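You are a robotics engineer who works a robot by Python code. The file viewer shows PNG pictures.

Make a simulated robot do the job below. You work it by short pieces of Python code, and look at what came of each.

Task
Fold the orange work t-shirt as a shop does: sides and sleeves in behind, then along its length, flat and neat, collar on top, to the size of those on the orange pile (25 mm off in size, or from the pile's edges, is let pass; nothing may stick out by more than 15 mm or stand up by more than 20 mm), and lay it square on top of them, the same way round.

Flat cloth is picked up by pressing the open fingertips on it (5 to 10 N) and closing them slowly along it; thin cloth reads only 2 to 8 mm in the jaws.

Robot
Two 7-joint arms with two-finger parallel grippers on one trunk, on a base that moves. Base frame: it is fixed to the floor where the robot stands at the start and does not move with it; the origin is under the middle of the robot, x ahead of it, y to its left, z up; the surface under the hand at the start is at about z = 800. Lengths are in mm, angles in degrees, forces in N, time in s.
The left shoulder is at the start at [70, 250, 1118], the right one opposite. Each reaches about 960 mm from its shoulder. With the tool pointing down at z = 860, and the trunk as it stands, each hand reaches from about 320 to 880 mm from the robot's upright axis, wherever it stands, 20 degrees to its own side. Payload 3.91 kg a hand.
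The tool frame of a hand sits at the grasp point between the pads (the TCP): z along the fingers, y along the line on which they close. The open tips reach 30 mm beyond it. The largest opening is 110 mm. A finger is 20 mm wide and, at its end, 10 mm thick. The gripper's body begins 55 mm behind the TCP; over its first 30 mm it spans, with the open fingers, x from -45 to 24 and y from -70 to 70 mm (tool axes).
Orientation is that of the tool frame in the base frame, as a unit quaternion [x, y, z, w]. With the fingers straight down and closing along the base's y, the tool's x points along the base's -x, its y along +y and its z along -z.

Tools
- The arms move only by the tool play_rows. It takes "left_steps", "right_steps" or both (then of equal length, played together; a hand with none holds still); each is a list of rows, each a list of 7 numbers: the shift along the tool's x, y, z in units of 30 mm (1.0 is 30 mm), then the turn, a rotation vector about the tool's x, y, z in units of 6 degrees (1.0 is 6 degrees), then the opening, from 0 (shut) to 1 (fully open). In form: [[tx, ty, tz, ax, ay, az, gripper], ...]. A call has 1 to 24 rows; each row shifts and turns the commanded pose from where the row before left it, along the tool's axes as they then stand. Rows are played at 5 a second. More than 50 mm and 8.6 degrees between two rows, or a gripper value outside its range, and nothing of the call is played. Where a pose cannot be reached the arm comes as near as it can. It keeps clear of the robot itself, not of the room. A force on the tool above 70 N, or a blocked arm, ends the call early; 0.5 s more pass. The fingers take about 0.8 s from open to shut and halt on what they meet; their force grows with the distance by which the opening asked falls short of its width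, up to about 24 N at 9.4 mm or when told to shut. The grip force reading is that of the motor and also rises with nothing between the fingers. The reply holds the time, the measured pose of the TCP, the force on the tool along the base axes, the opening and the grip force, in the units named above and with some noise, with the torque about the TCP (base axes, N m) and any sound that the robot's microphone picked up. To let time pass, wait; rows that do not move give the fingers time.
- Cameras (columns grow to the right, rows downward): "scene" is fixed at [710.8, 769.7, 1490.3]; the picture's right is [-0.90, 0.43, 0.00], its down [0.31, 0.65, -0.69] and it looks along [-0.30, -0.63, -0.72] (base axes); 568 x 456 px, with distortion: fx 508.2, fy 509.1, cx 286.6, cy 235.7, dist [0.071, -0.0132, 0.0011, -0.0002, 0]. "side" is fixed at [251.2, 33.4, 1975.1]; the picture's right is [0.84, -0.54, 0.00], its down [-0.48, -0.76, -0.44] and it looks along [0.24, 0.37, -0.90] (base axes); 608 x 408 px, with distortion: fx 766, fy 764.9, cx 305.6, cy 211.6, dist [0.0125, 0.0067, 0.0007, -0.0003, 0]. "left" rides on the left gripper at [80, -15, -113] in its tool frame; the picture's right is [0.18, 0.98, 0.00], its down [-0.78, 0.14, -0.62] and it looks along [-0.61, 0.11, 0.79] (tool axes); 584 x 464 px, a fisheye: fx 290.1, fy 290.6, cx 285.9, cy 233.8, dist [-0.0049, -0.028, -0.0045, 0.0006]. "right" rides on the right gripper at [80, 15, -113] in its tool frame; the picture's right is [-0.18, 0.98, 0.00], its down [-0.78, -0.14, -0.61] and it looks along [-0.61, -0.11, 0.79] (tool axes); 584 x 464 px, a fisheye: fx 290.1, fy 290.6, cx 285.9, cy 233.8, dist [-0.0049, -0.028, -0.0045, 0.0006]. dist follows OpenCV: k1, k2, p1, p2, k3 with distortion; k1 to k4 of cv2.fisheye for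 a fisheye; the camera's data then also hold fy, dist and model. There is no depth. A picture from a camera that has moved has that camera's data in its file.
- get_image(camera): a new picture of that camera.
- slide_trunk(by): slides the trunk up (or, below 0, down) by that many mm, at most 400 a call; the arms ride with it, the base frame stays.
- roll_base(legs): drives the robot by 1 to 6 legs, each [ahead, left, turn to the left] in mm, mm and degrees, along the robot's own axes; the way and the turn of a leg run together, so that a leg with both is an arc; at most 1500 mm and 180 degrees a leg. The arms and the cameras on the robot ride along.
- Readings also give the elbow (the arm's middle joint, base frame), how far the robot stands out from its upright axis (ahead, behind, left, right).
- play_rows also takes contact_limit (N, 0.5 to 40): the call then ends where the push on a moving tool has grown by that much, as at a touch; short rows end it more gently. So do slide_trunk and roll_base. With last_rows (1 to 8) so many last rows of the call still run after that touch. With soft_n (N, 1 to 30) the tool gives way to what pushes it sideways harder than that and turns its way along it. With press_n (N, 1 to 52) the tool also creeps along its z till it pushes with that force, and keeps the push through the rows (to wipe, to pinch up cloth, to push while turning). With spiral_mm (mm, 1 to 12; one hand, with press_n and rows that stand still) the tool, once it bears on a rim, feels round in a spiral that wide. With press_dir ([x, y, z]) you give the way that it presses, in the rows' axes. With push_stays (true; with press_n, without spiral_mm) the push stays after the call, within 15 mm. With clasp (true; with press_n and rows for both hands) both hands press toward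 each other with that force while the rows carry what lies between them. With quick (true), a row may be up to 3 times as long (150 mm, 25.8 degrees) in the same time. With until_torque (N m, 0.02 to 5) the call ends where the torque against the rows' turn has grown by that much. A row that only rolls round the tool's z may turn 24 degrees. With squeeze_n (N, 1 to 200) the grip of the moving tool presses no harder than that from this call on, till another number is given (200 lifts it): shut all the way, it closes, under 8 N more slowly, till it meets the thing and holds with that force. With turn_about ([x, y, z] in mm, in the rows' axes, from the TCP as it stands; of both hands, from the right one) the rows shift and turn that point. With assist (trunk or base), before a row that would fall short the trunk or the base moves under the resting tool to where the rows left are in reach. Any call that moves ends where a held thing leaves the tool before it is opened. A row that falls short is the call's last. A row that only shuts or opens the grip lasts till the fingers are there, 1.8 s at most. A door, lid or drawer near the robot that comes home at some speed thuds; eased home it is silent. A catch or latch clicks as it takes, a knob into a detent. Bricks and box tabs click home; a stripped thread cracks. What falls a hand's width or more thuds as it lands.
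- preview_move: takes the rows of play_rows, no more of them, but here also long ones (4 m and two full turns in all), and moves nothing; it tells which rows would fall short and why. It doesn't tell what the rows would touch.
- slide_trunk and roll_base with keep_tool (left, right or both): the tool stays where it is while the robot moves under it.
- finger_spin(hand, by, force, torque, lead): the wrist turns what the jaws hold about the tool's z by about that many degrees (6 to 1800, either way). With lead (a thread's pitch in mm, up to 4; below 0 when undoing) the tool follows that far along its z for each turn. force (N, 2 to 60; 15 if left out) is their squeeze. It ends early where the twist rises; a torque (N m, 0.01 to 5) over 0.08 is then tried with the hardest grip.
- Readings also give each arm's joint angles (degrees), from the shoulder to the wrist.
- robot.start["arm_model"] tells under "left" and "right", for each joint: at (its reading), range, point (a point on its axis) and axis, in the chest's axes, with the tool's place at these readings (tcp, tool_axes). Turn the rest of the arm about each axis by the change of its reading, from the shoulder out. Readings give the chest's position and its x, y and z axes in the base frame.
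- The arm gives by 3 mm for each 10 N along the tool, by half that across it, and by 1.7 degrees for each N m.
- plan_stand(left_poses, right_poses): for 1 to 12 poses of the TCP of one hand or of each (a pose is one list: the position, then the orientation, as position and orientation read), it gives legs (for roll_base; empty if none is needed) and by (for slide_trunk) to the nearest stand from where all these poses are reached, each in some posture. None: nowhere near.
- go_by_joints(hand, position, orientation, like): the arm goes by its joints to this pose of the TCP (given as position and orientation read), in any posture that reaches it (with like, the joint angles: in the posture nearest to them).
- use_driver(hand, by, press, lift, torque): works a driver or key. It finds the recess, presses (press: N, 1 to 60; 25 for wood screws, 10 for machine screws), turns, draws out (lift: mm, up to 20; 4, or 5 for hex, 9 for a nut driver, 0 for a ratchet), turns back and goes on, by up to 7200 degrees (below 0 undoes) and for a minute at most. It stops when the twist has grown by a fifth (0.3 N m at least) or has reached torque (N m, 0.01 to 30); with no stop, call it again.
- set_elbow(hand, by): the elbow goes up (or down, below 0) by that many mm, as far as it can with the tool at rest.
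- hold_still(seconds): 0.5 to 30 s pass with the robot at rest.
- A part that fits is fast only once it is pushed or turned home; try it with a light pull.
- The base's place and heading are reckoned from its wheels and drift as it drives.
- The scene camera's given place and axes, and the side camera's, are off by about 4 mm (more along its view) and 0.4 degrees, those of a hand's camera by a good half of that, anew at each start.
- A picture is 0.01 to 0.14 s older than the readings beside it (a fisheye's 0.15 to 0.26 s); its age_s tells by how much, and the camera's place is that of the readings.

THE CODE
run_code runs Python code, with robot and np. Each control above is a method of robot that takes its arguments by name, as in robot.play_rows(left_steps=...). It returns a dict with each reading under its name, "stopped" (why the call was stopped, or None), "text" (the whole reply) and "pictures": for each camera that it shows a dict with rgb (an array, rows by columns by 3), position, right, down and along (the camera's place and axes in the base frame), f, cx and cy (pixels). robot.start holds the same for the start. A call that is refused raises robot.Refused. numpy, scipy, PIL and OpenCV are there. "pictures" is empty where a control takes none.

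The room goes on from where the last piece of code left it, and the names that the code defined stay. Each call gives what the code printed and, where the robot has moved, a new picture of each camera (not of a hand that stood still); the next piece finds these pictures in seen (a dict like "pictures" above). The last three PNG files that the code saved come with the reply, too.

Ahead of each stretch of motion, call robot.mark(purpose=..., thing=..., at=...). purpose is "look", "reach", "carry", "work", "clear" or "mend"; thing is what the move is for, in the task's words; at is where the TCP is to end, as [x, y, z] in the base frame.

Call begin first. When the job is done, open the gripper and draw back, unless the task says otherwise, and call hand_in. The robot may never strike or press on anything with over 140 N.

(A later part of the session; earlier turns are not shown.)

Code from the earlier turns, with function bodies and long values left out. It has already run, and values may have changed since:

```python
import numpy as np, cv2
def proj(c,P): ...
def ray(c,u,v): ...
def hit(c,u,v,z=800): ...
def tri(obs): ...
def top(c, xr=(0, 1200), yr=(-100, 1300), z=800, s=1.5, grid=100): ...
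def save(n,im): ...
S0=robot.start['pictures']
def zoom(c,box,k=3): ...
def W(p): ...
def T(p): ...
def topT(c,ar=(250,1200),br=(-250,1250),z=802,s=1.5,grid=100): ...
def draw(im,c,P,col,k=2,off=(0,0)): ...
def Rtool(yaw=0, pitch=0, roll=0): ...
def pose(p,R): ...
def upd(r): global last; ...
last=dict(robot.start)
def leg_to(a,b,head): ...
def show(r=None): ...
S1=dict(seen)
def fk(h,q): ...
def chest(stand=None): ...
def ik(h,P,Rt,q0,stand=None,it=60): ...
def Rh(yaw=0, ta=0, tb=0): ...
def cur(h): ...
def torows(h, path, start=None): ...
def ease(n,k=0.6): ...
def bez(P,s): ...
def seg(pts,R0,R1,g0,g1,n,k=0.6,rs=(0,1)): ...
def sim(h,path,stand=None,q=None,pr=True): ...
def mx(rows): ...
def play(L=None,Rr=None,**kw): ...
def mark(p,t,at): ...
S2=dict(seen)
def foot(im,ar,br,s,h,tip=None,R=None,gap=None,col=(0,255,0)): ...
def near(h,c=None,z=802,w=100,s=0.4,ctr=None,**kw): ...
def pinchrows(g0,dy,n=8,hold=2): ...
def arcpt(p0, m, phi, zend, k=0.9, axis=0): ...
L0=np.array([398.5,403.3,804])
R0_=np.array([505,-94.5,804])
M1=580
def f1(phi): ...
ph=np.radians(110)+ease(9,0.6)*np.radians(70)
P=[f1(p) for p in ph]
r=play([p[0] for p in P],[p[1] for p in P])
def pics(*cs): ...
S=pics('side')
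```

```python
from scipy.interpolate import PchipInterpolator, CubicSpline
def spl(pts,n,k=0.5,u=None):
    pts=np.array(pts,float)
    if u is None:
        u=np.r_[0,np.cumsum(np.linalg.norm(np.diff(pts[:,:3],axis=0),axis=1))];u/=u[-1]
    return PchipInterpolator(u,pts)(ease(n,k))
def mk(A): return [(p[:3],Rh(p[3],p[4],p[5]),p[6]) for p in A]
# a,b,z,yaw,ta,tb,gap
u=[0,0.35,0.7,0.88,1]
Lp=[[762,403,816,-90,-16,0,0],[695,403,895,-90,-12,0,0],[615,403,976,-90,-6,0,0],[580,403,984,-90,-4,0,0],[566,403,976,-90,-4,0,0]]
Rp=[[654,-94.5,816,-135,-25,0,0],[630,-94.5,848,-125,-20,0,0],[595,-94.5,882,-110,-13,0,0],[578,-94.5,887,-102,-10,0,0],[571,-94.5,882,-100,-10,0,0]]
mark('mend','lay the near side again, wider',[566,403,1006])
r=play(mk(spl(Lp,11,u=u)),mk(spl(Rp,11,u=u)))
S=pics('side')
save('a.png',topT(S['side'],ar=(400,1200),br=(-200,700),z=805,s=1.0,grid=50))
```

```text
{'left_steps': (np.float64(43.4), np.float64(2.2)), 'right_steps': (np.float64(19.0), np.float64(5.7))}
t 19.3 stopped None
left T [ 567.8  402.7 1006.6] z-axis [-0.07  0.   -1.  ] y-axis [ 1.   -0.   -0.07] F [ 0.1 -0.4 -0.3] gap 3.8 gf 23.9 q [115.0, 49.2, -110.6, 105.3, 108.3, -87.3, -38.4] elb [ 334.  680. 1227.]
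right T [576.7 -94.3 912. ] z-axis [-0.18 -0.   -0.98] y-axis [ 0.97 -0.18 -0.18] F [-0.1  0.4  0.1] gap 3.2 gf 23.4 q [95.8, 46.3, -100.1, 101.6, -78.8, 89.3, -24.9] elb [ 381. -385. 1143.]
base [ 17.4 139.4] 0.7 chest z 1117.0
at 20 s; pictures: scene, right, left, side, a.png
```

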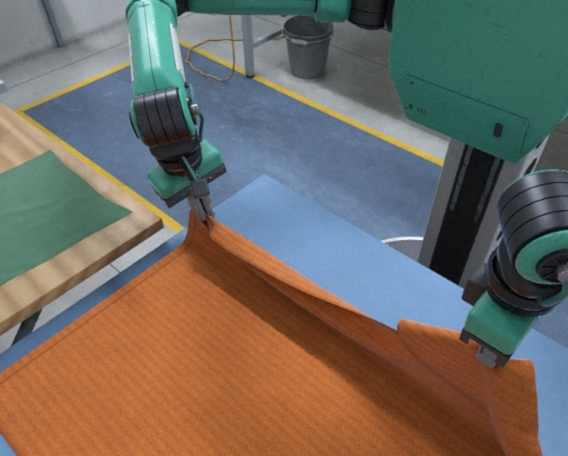

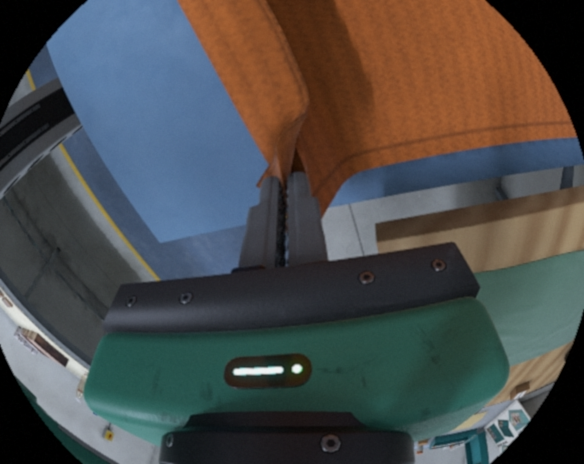

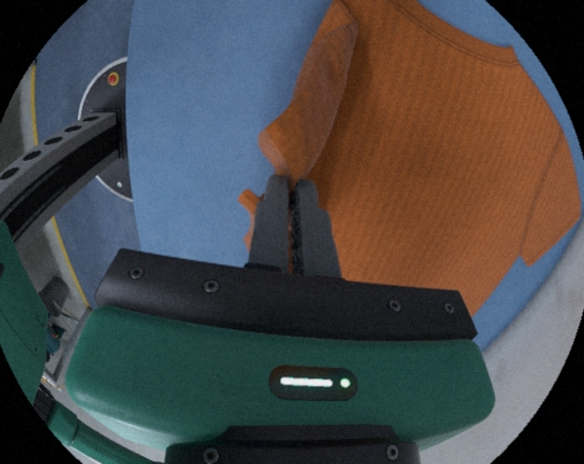

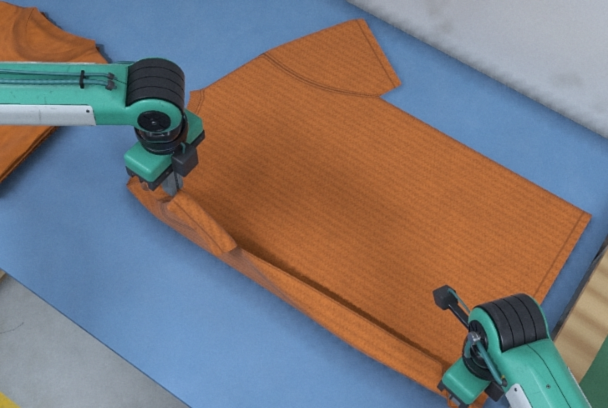

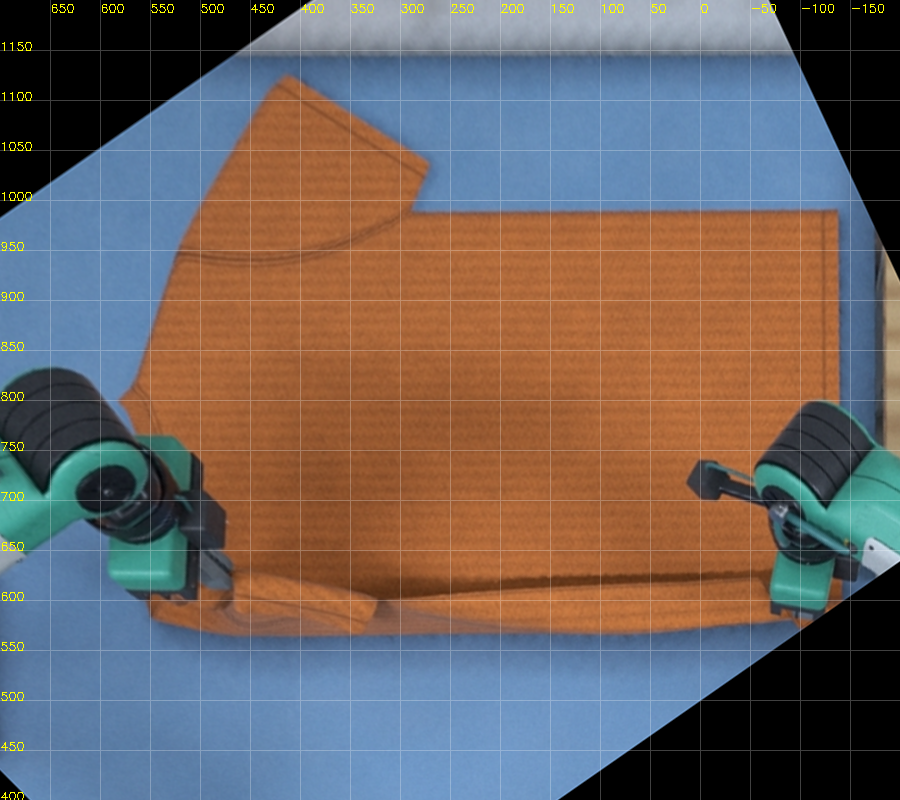

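```python
u=[0,0.15,0.55,1]
Lp=[[566,403,976,-90,-4,0,0],[596,403,968,-90,-6,0,0],[668,403,901,-90,-13,0,0],[750,403,816,-90,-20,0,0]]
Rp=[[571,-94.5,882,-100,-10,0,0],[585,-94.5,878,-107,-12,0,0],[618,-94.5,852,-122,-20,0,0],[648,-94.5,816,-135,-30,0,0]]
mark('work','fold the near side and sleeve in',[760,403,845])
r=play(mk(spl(Lp,11,u=u)),mk(spl(Rp,11,u=u)))
S=pics('side')
save('a.png',topT(S['side'],ar=(400,1200),br=(-200,700),z=805,s=1.0,grid=50))
```

```text
{'left_steps': (np.float64(31.3), np.float64(2.1)), 'right_steps': (np.float64(13.6), np.float64(4.8))}
t 22.3 stopped None
left T [760.6 403.4 843.7] z-axis [-0.34  0.   -0.94] y-axis [ 0.94  0.   -0.34] F [-0.5 -0.7  0. ] gap 3.8 gf 24.8 q [89.7, 17.4, -112.1, 37.5, 113.5, -95.3, -73.0] elb [ 471.  493. 1107.]
right T [662.1 -94.3 842. ] z-axis [-0.5   0.   -0.87] y-axis [ 0.61 -0.71 -0.35] F [-0.1  0.1  1.3] gap 3.2 gf 23.9 q [87.9, 29.3, -103.7, 64.8, -68.2, 100.2, -10.0] elb [ 449. -288. 1099.]
base [ 17.4 139.4] 0.7 chest z 1116.8
at 22 s; pictures: scene, right, left, side, a.png
```

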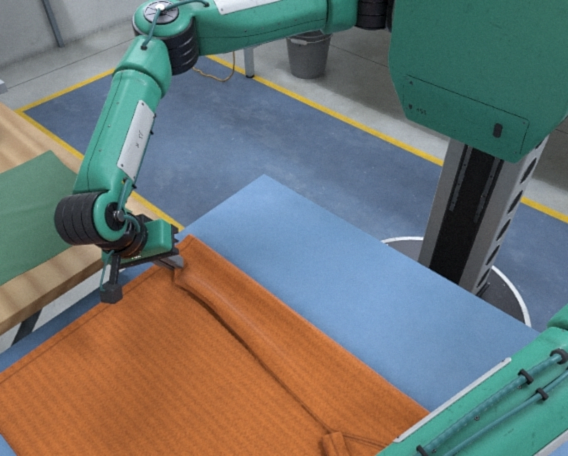

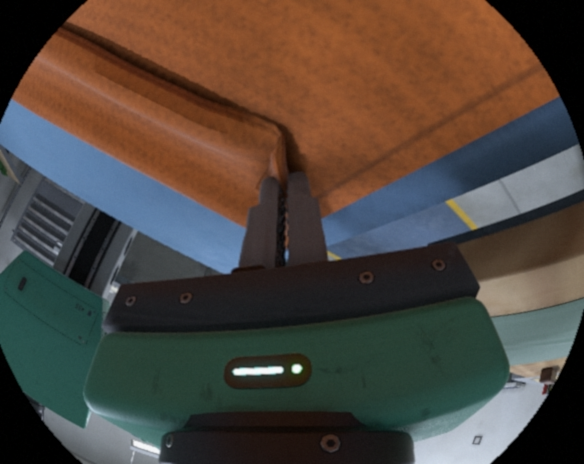

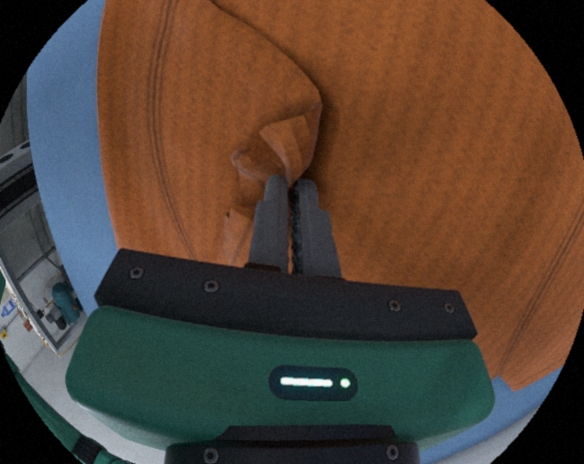

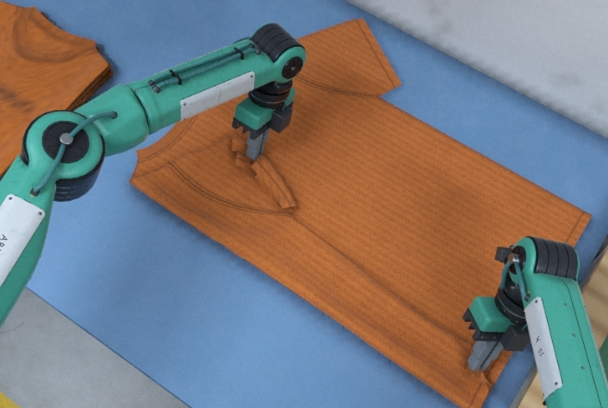

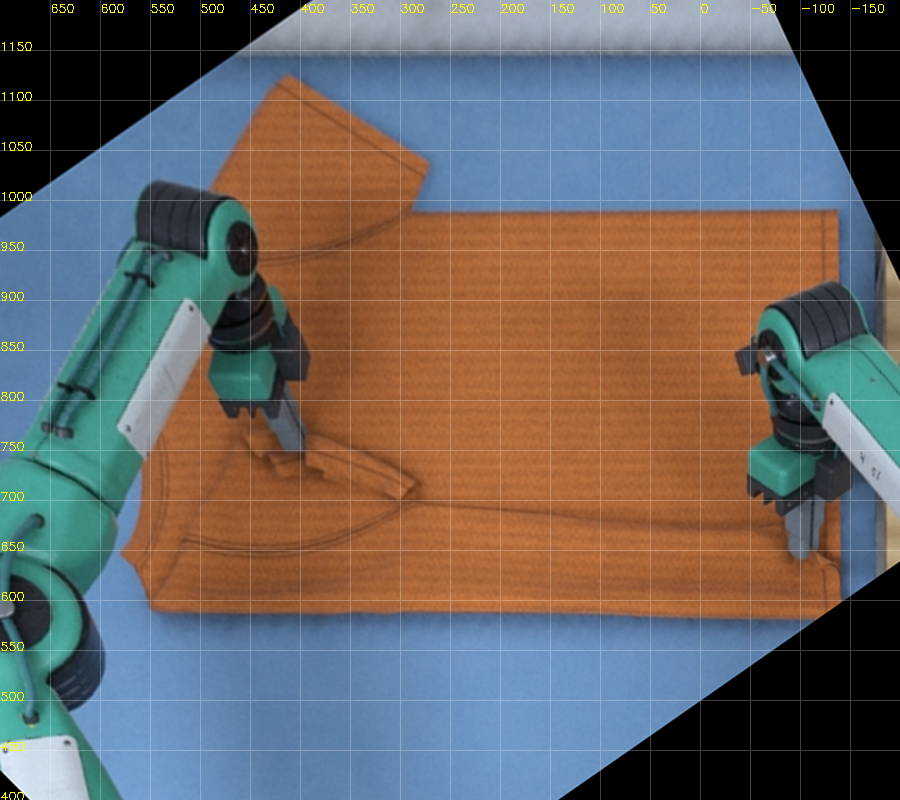

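```python
Lp=[[752,403,816,-90,-18,0,12],[757,403,815,-90,-14,0,22],[764,403,814,-90,-10,0,24],[776,403,813,-90,-6,0,24],[792,403,812,-90,-2,0,24],[808,403,812,-90,0,0,24],[824,403,814,-90,3,0,24],[838,403,828,-90,7,0,30],[846,403,855,-90,10,0,36],[848,403,880,-90,12,0,40]]
Rp=[[649,-96,817,-135,-27,0,10],[652,-99,817,-135,-21,0,20],[656,-103,816,-135,-15,0,22],[662,-109,814,-135,-9,0,22],[670,-117,812,-135,-3,0,22],[679,-126,812,-135,0,0,22],[688,-135,814,-135,3,0,22],[698,-141,828,-131,7,0,30],[712,-141,855,-124,10,0,36],[725,-138,880,-117,12,0,40]]
mark('clear','let go of the near side',[842,403,909])
r=play(mk(np.array(Lp,float)),mk(np.array(Rp,float)))
S=pics('side')
save('a.png',topT(S['side'],ar=(400,1200),br=(-200,700),z=805,s=1.0,grid=50))
```

```text
{'left_steps': (np.float64(27.5), np.float64(4.0)), 'right_steps': (np.float64(29.5), np.float64(7.6))}
t 24.8 stopped None
left T [841.9 403.7 910.1] z-axis [ 0.21  0.   -0.98] y-axis [0.98 0.   0.21] F [ 0.   0.  -0.4] gap 40.2 gf 0.0 q [98.2, 23.4, -112.9, 50.8, 103.1, -68.7, -64.8] elb [ 454.  532. 1159.]
right T [ 719.2 -138.1  908.9] z-axis [ 0.21 -0.   -0.98] y-axis [ 0.87 -0.45  0.19] F [0.4 0.3 0.1] gap 40.0 gf 0.1 q [98.7, 43.6, -105.4, 87.2, -92.1, 72.1, -18.2] elb [ 392. -371. 1154.]
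base [ 17.3 139.4] 0.6 chest z 1112.6
at 25 s; pictures: scene, right, left, side, a.png
```

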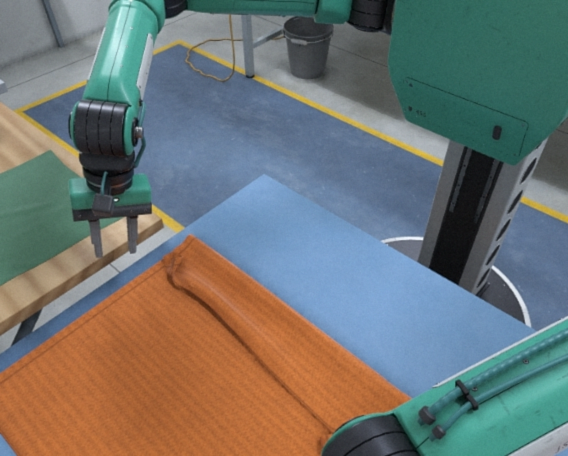

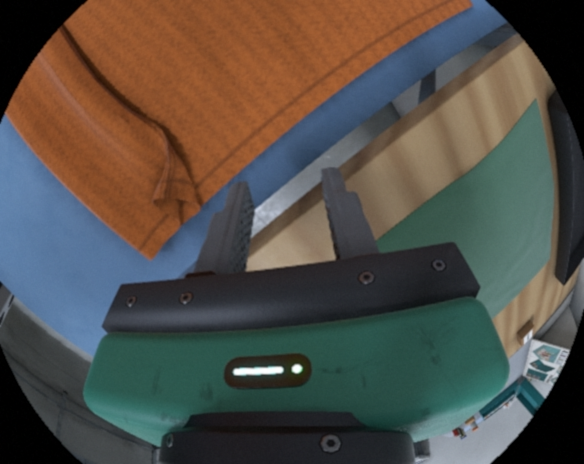

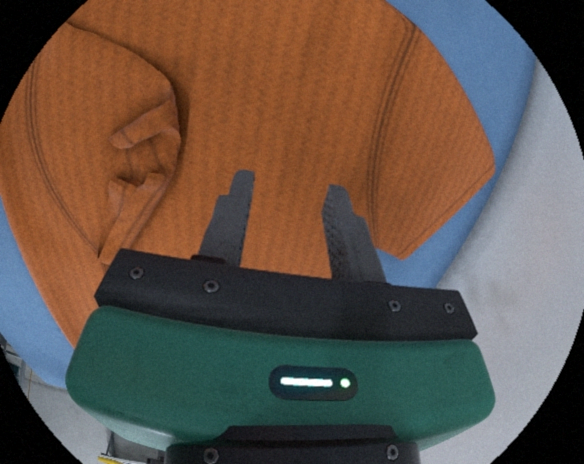

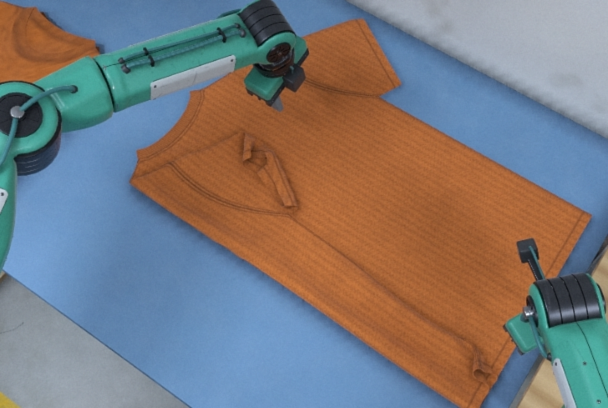

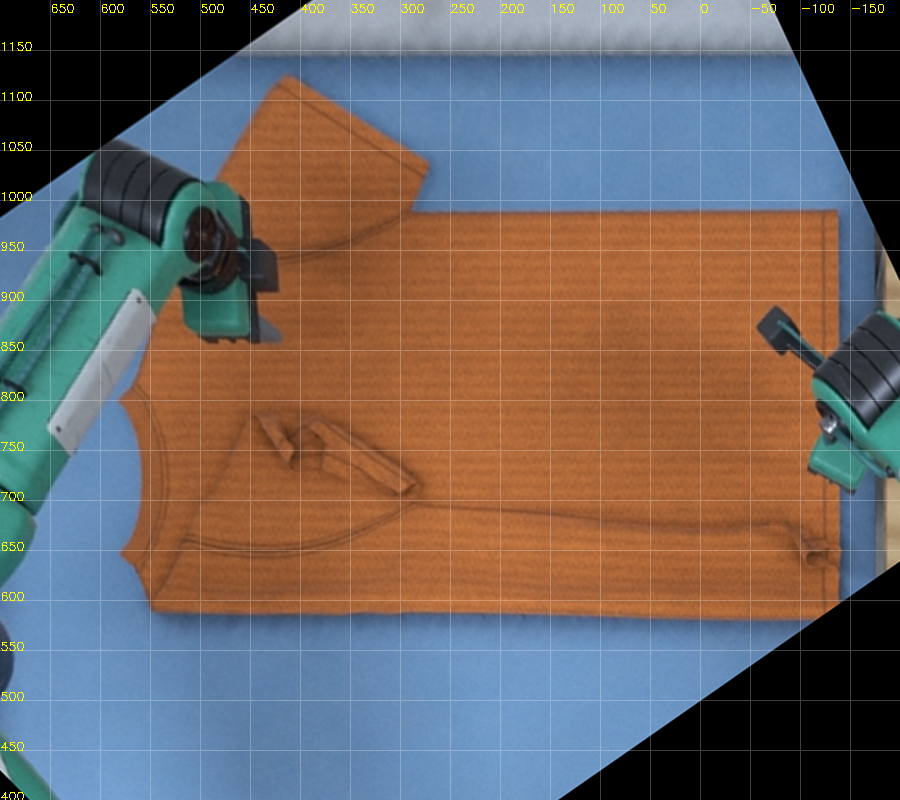

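```python
S3=dict(seen)
save('a.png',np.hstack([zoom(S3['left'],(0,40,240,300),3),zoom(S3['right'],(0,20,240,280),3)]))
save('b.png',np.hstack([zoom(S3['scene'],(140,210,340,440),4),zoom(S3['side'],(160,80,340,310),4)]))
save('c.png',np.vstack([np.hstack([topT(S3[k],(560,860),(230,590),806,0.6,50) for k in('left','side')]),np.hstack([topT(S3[k],(520,780),(-180,180),806,0.6,50) for k in('right','scene')])]))
```

```text
at 25 s; pictures: a.png, b.png, c.png
```

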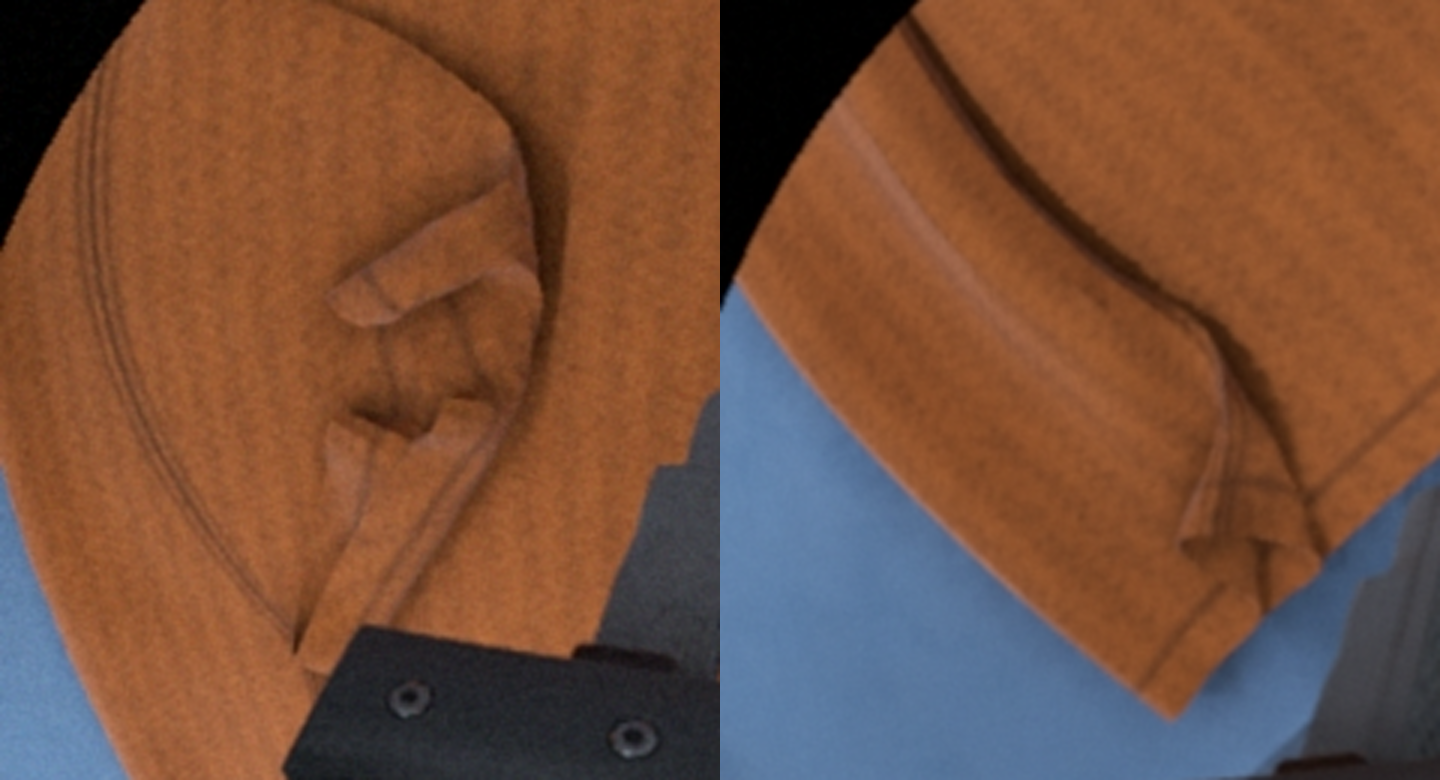

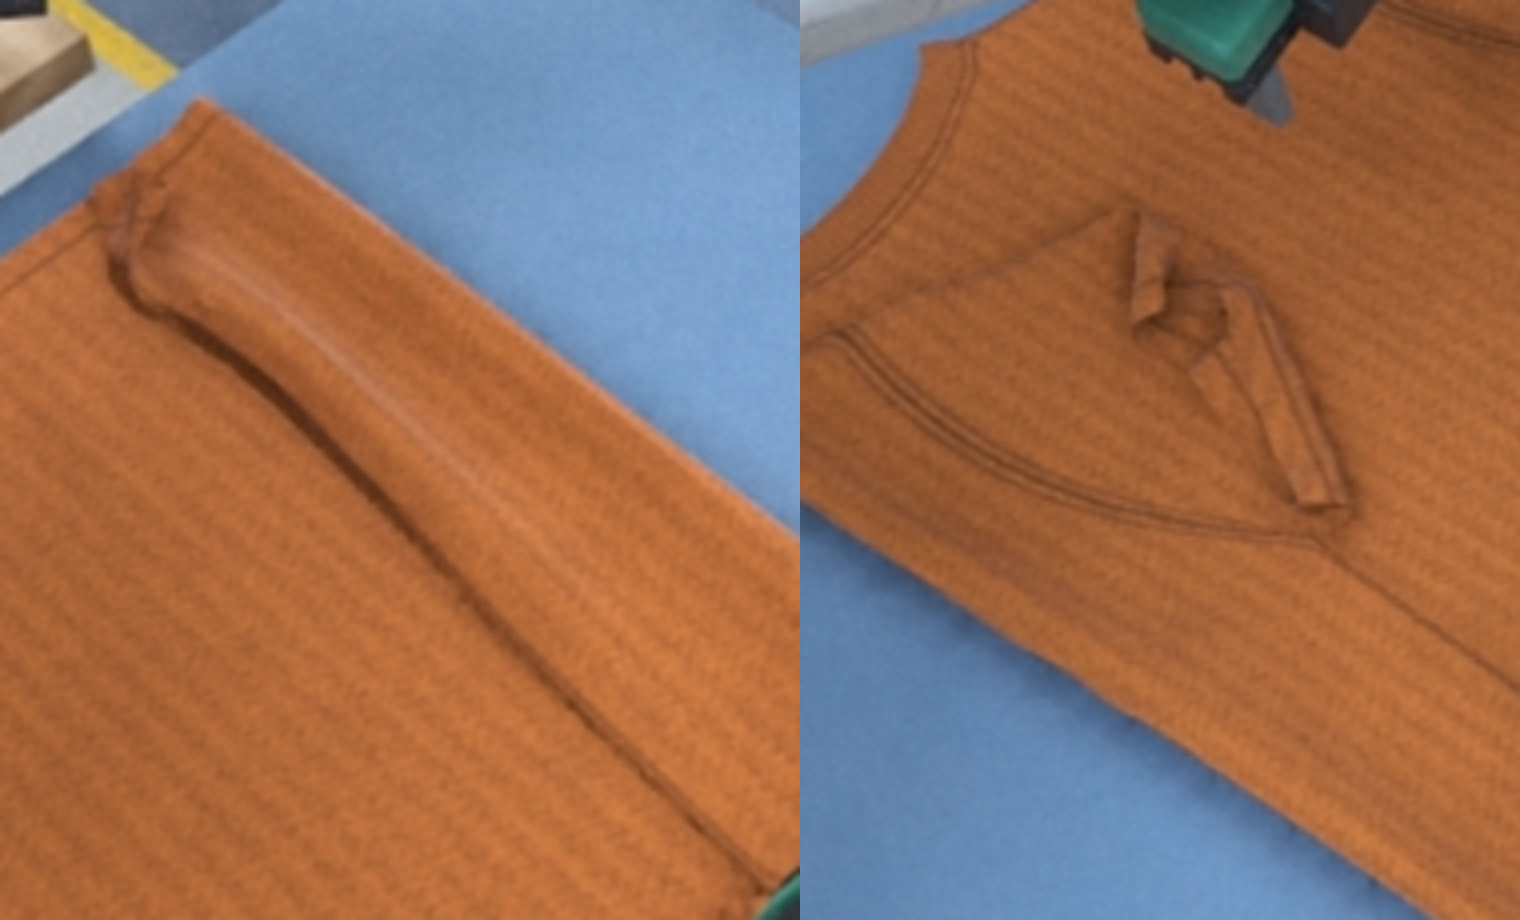

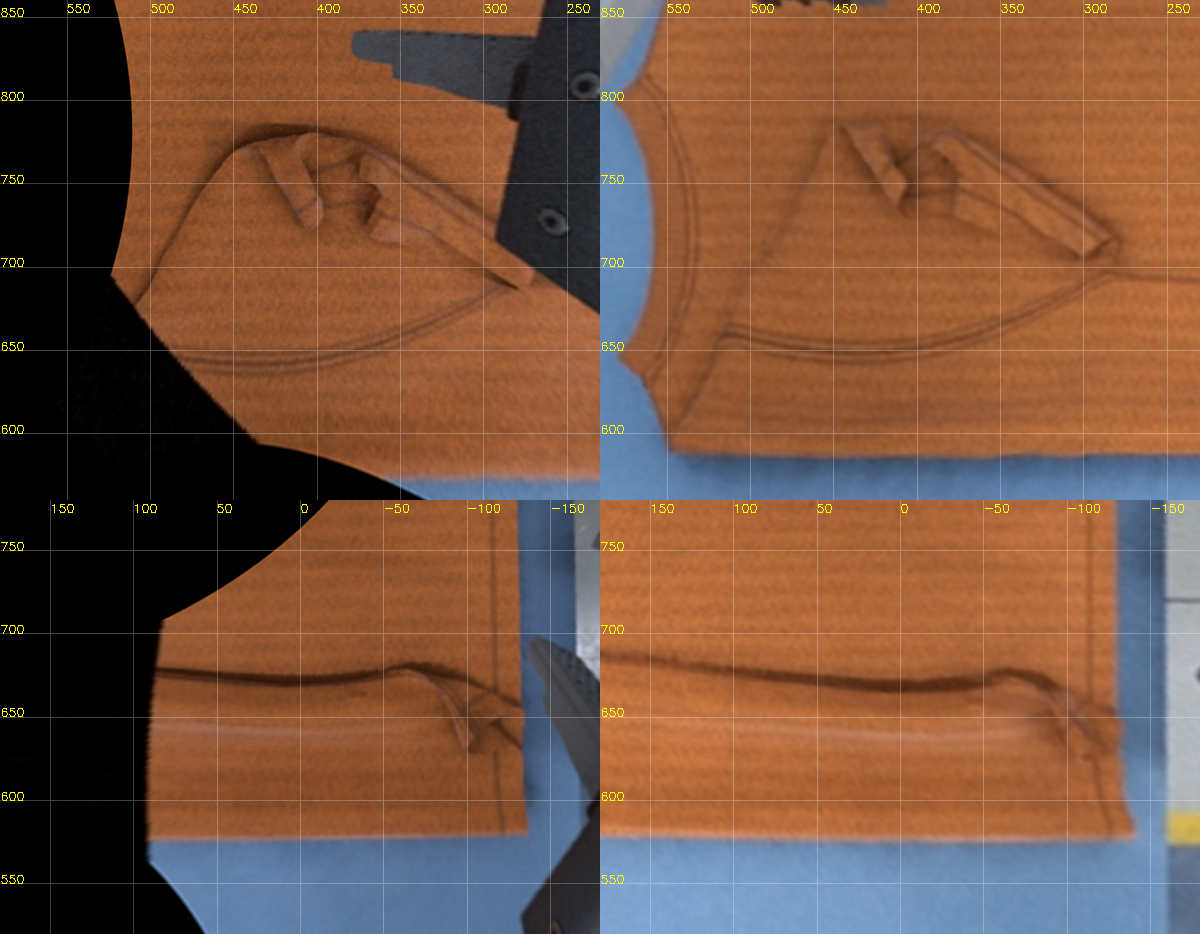

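```python
from scipy.ndimage import gaussian_filter1d, gaussian_filter
def strip(c,ar,br,z):
    im=topT(c,ar,br,z,0.5,0).astype(float)
    return im
ims=[]
for k in('side','scene','right'):
    im=strip(S3[k],(560,800),(-40,60),803)[...,0].mean(1)
    p=im-gaussian_filter1d(im,14);ims.append(p)
out=np.full((480*2,900,3),255,np.uint8)
for j,p in enumerate(ims):
    pts=np.stack([150+300*j+np.clip(p*18,-140,140),np.arange(len(p))*2],1).astype(np.int32);cv2.polylines(out,[pts],False,(0,0,0),1)
for a in range(560,800,20):
    cv2.line(out,(0,(800-a)*4),(900,(800-a)*4),(200,200,255),1);cv2.putText(out,str(a),(0,(800-a)*4),0,0.4,(0,0,255),1)
save('a.png',out)
print('tip curl',T(tri([(S3['left'],112,139),(S3['side'],244,160)])[0]))
print('curl root',T(tri([(S3['left'],171,99),(S3['side'],244,133)])[0]))
print('cuff corner',T(tri([(S3['left'],102,261),(S3['side'],284,206)])[0]))
print('cuff curl',T(tri([(S3['left'],153,173),(S3['side'],266.5,152)])[0]))
print('flat far cuff corner',T(tri([(S3['left'],403,260),(S3['side'],401,83)])[0]))
print('flat far tip',T(tri([(S3['left'],496,166),(S3['side'],363,19)])[0]))
```

```text
tip curl [731.29345138 407.58602288 819.12736956]
curl root [775.4169197  438.2626873  821.90259126]
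cuff corner [699.34521154 293.86762022 824.4114007 ]
cuff curl [763.94025432 382.26149718 824.74045931]
flat far cuff corner [1040.67052096  272.5442222   806.22830429]
flat far tip [1136.03305503  420.00132922  797.72691853]
at 25 s; pictures: a.png
```

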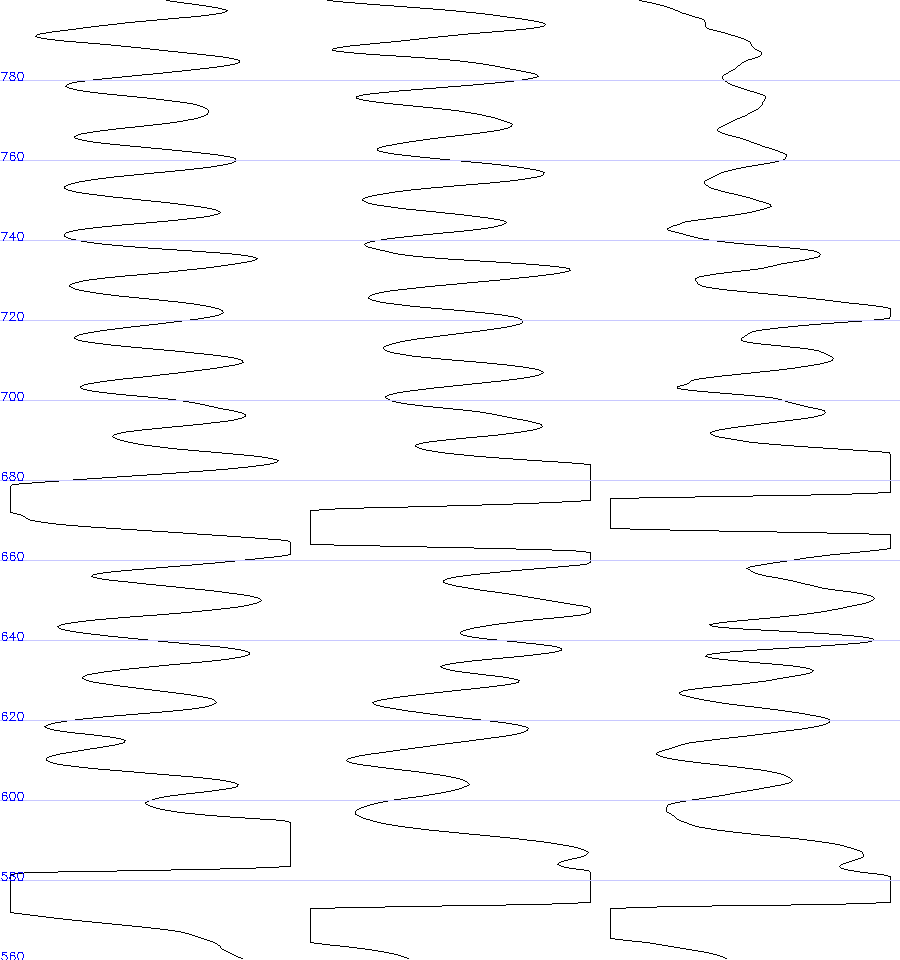

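```python
from scipy.optimize import least_squares
c=S3['scene'];cp,cR=chest()
def res(x):
    return np.r_[proj(c,cp+cR@[x[0],-x[1],x[2]])-[407,117],proj(c,cp+cR@[x[0],x[1],x[2]])-[514,162]]
s=least_squares(res,[100,100,-300]);print(s.x,s.fun,cp)
im=np.hstack([zoom(S3['side'],(0,250,260,408),3),zoom(S1['side'],(0,250,260,408),3)])
save('a.png',np.clip((im.astype(float)-60)*2,0,255).astype(np.uint8))
save('b.png',zoom(S3['scene'],(370,0,568,340),3))
for st in[(200,140,-15,1113),(215,140,-12,1113),(230,140,-12,1113),(215,140,-12,1070),(190,140,-15,1050)]:
    print(st)
    for h,P,R in[('left',[1092,408,834],Rh(-90)),('right',[963,-108,834],Rh(-135))]:
        q,e,er,pts=ik(h,np.array(P,float),R,last[h+'_joint angles'],st);print(' ',h,round(e,1),round(er,1),q.round(0),pts[3].round(0))
```

```text
[ 107.16092221  111.44390338 -198.27364441] [ 0.01151254 -0.0270264  -0.01011231  0.02427089] [ -32.   134.4 1112.6]
(200, 140, -15, 1113)
  left 0.2 0.0 [  85.   23. -112.   11.  113.  -81.  -88.] [ 725.  402. 1074.]
  right 0.2 0.0 [  84.   -9. -102.   14.  -81.   82.  -37.] [ 597. -140. 1071.]
(215, 140, -12, 1113)
  left 0.1 0.0 [  86.   23. -112.   18.  112.  -80.  -84.] [ 726.  426. 1083.]
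  right 0.1 0.0 [  87.    5. -103.   38.  -81.   80.  -24.] [ 615. -218. 1088.]
(230, 140, -12, 1113)
  left 0.0 0.0 [  89.   29. -113.   31.  110.  -77.  -78.] [ 734.  467. 1100.]
  right 0.3 0.0 [  88.    8. -104.   45.  -82.   79.  -20.] [ 624. -241. 1093.]
(215, 140, -12, 1070)
  left 0.1 0.0 [  90.   25. -113.   23.  111.  -82.  -82.] [ 725.  440. 1067.]
  right 0.0 0.0 [  90.    6. -103.   40.  -80.   82.  -23.] [ 614. -225. 1069.]
(190, 140, -15, 1050)
  left 3.4 0.4 [  89.   21. -112.    6.  112.  -86.  -91.] [ 718.  386. 1037.]
  right 2.6 0.3 [  88.  -13. -101.    6.  -79.   87.  -41.] [ 589. -114. 1037.]
at 25 s; pictures: a.png, b.png
```

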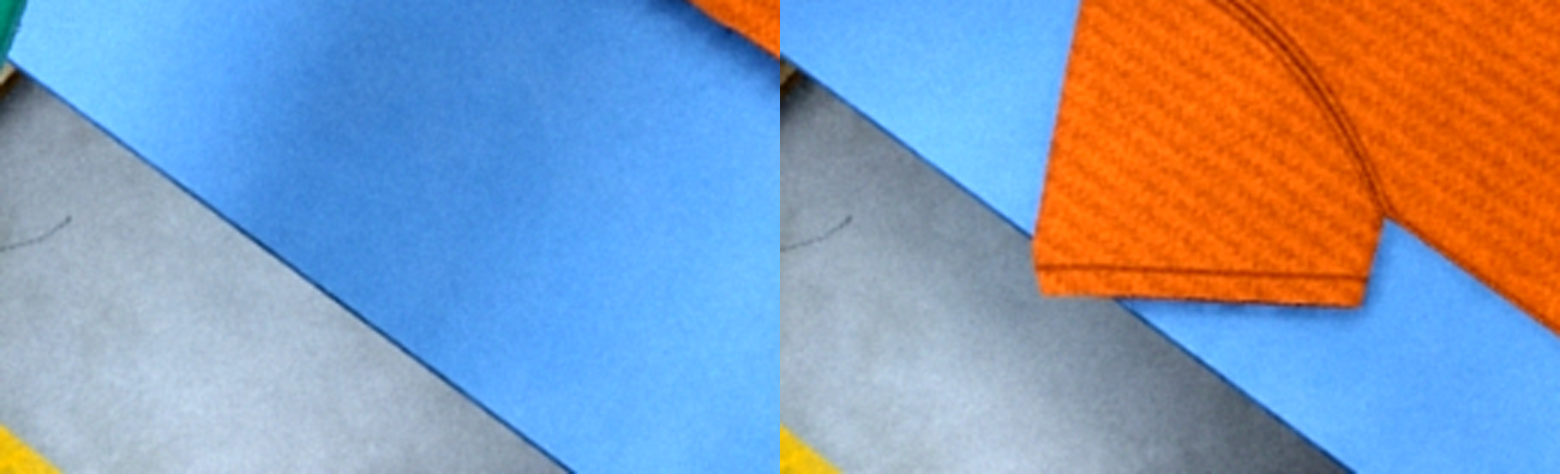

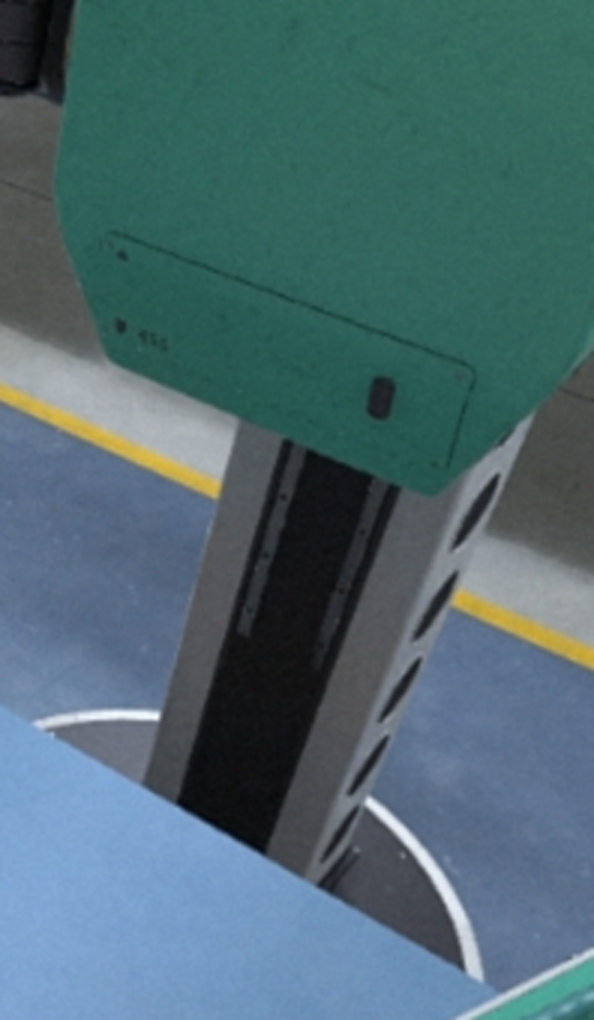

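```python
def enh(im):
    g=im.astype(float).mean(2);g=gaussian_filter(g,1.5)-gaussian_filter(g,15);return np.clip(128+g*14,0,255).astype(np.uint8)
ar=(1200,3000);br=(-700,1500)
save('a.png',np.hstack([enh(topT(c,ar,br,0,4,0)) for c in(S3['side'],S3['left'],S2['left'])]))
save('b.png',np.hstack([topT(c,ar,br,0,4,200) for c in(S3['side'],S3['left'],S2['left'])]))
```

```text
at 25 s; pictures: a.png, b.png
```

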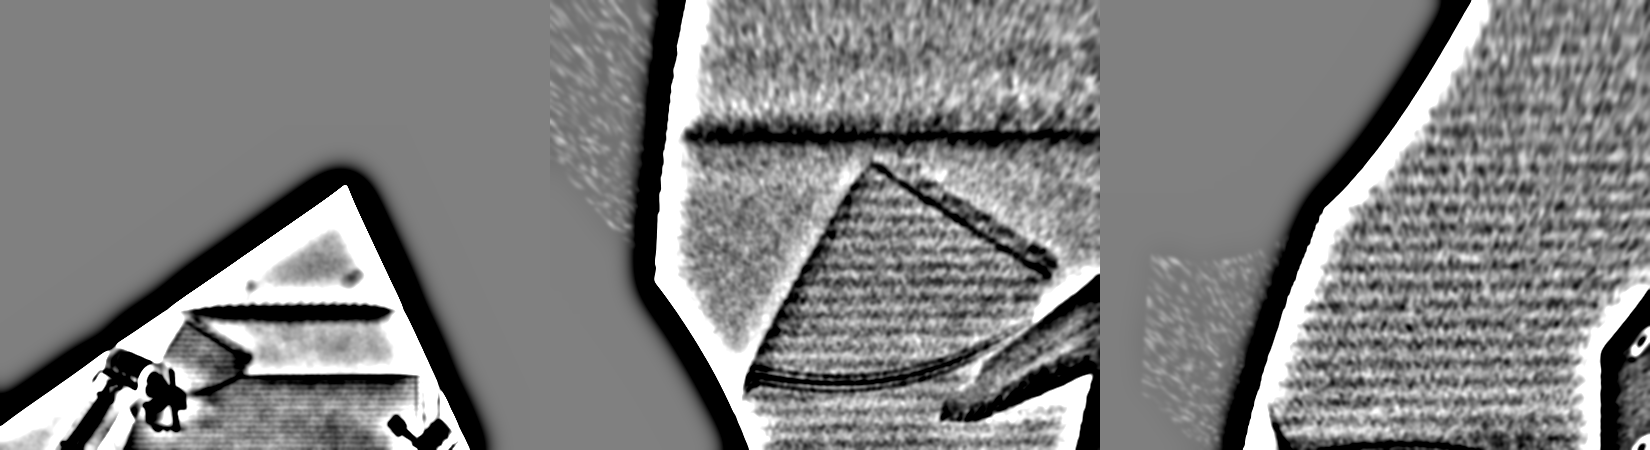

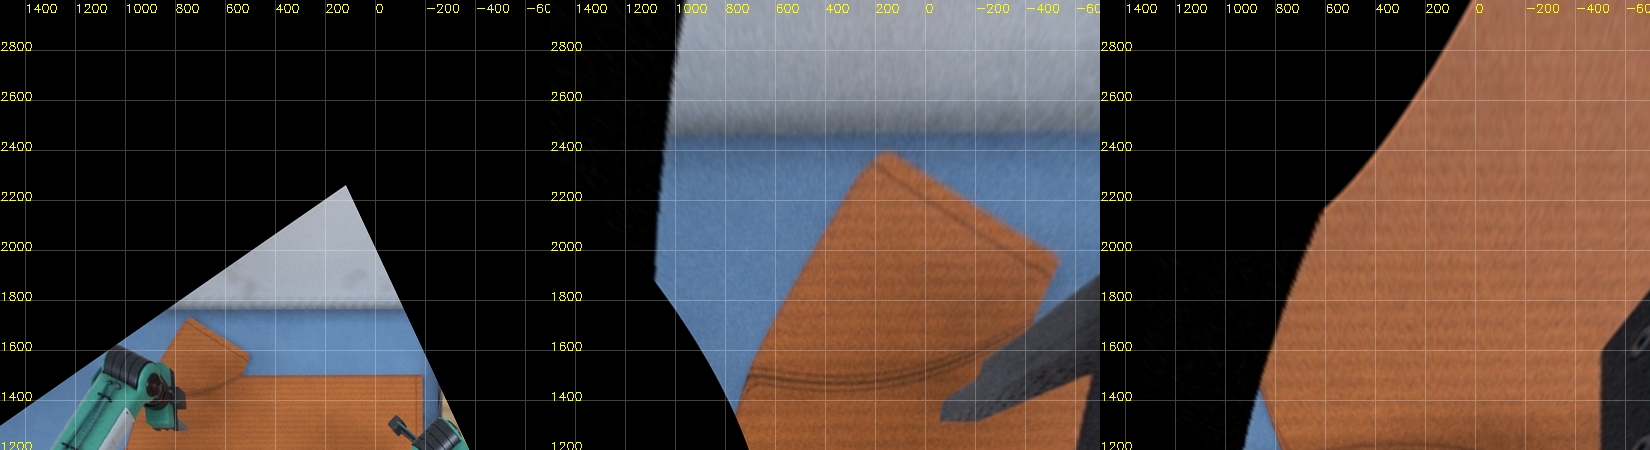

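```python
for uv in[(570,75),(470,32),(480,16)]:
    P,e=tri([(S3['side'],*uv),(S3['left'],522,290)]);print(uv,T(P).round(0),np.round(e,1))
def wall(c,a,br=(-900,1300),zr=(500,1300),s=2.5):
    zs=np.arange(zr[1],zr[0],-s);ys=np.arange(br[1],br[0],-s);Y,Z=np.meshgrid(ys,zs)
    uv=proj(c,W(np.stack([np.full_like(Y,a),Y,Z],-1))).astype(np.float32)
    im=cv2.remap(np.ascontiguousarray(c['rgb']),uv[...,0],uv[...,1],cv2.INTER_CUBIC)
    return np.clip((im.astype(float)-110)*3,0,255).astype(np.uint8)
save('a.png',np.vstack([wall(c,1160) for c in(S3['side'],S3['left'],S1['right'],S0['right'])]))
```

```text
(570, 75) [1335.  122.  808.] [124.4 124.4]
(470, 32) [1206.  253.  876.] [54. 54.]
(480, 16) [1242.  247.  874.] [42.8 42.8]
at 25 s; pictures: a.png
```

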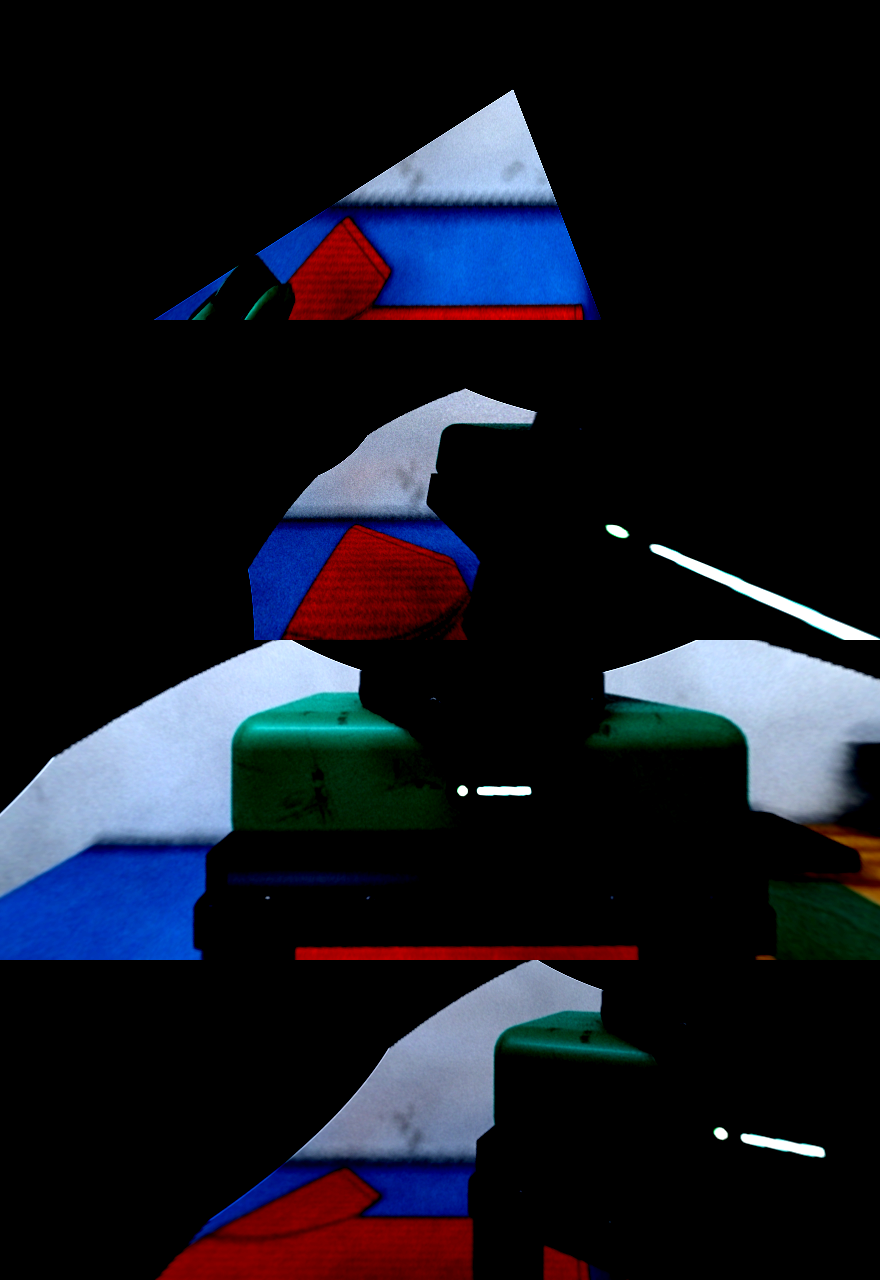

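```python
lg=leg_to(235,240,-14);print(lg)
mark('reach','far sleeve and hem corner of the orange t-shirt',[842,404,910])
r=upd(robot.roll_base(legs=[lg],keep_tool='both'));print(r['text']);show()
```

```text
[205.0686985960547, 125.65065488169336, -14.600000000000001]
t: 30.7
left_position: [632.5, 688.5, 910.0]
left_orientation: [0.557, 0.824, 0.088, 0.058]
left_ft_force: [-0.1, 0.0, 0.2]
left_ft_torque: [-0.01, 0.0, 0.01]
left_finger_gap: 40.2
left_grasp_force: 0.1
left_joint angles: [115.3, 56.9, -123.8, 116.7, 84.6, -69.3, -17.2]
left_elbow: [334.9, 918.1, 1202.0]
right_position: [719.8, 140.4, 909.8]
right_orientation: [0.733, 0.672, 0.098, 0.037]
right_ft_force: [0.0, -0.1, -0.1]
right_ft_torque: [0.0, 0.0, 0.0]
right_finger_gap: 40.0
right_grasp_force: 0.0
right_joint angles: [101.7, 53.7, -107.0, 114.7, -95.9, 72.0, -15.4]
right_elbow: [521.1, -204.0, 1159.0]
trunk travel left (down, up): [-548.0, 392.0]
robot x, y, heading: [130.1, 307.1, 7.7]
stands out: [610.0, 290.0, 660.0, 640.0]
chest position: [134.2, 309.7, 1112.8]
chest axes: [[0.9909, 0.1343, -0.0035], [-0.1343, 0.9909, -0.0001], [0.0035, 0.0006, 1.0]]
t 30.7 stopped None
left T [847.8 394.  910. ] z-axis [ 0.21  0.   -0.98] y-axis [ 0.98 -0.01  0.21] F [-0.1  0.   0.2] gap 40.2 gf 0.1 q [115.3, 56.9, -123.8, 116.7, 84.6, -69.3, -17.2] elb [ 661.  720. 1202.]
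right T [ 718.7 -145.7  909.8] z-axis [ 0.21 -0.   -0.98] y-axis [ 0.87 -0.46  0.19] F [-0.  -0.1 -0.1] gap 40.0 gf 0.0 q [101.7, 53.7, -107.0, 114.7, -95.9, 72.0, -15.4] elb [ 403. -388. 1159.]
base [237.7 233.9] -14.8 chest z 1112.8
at 31 s; pictures: scene, right, left, side
```

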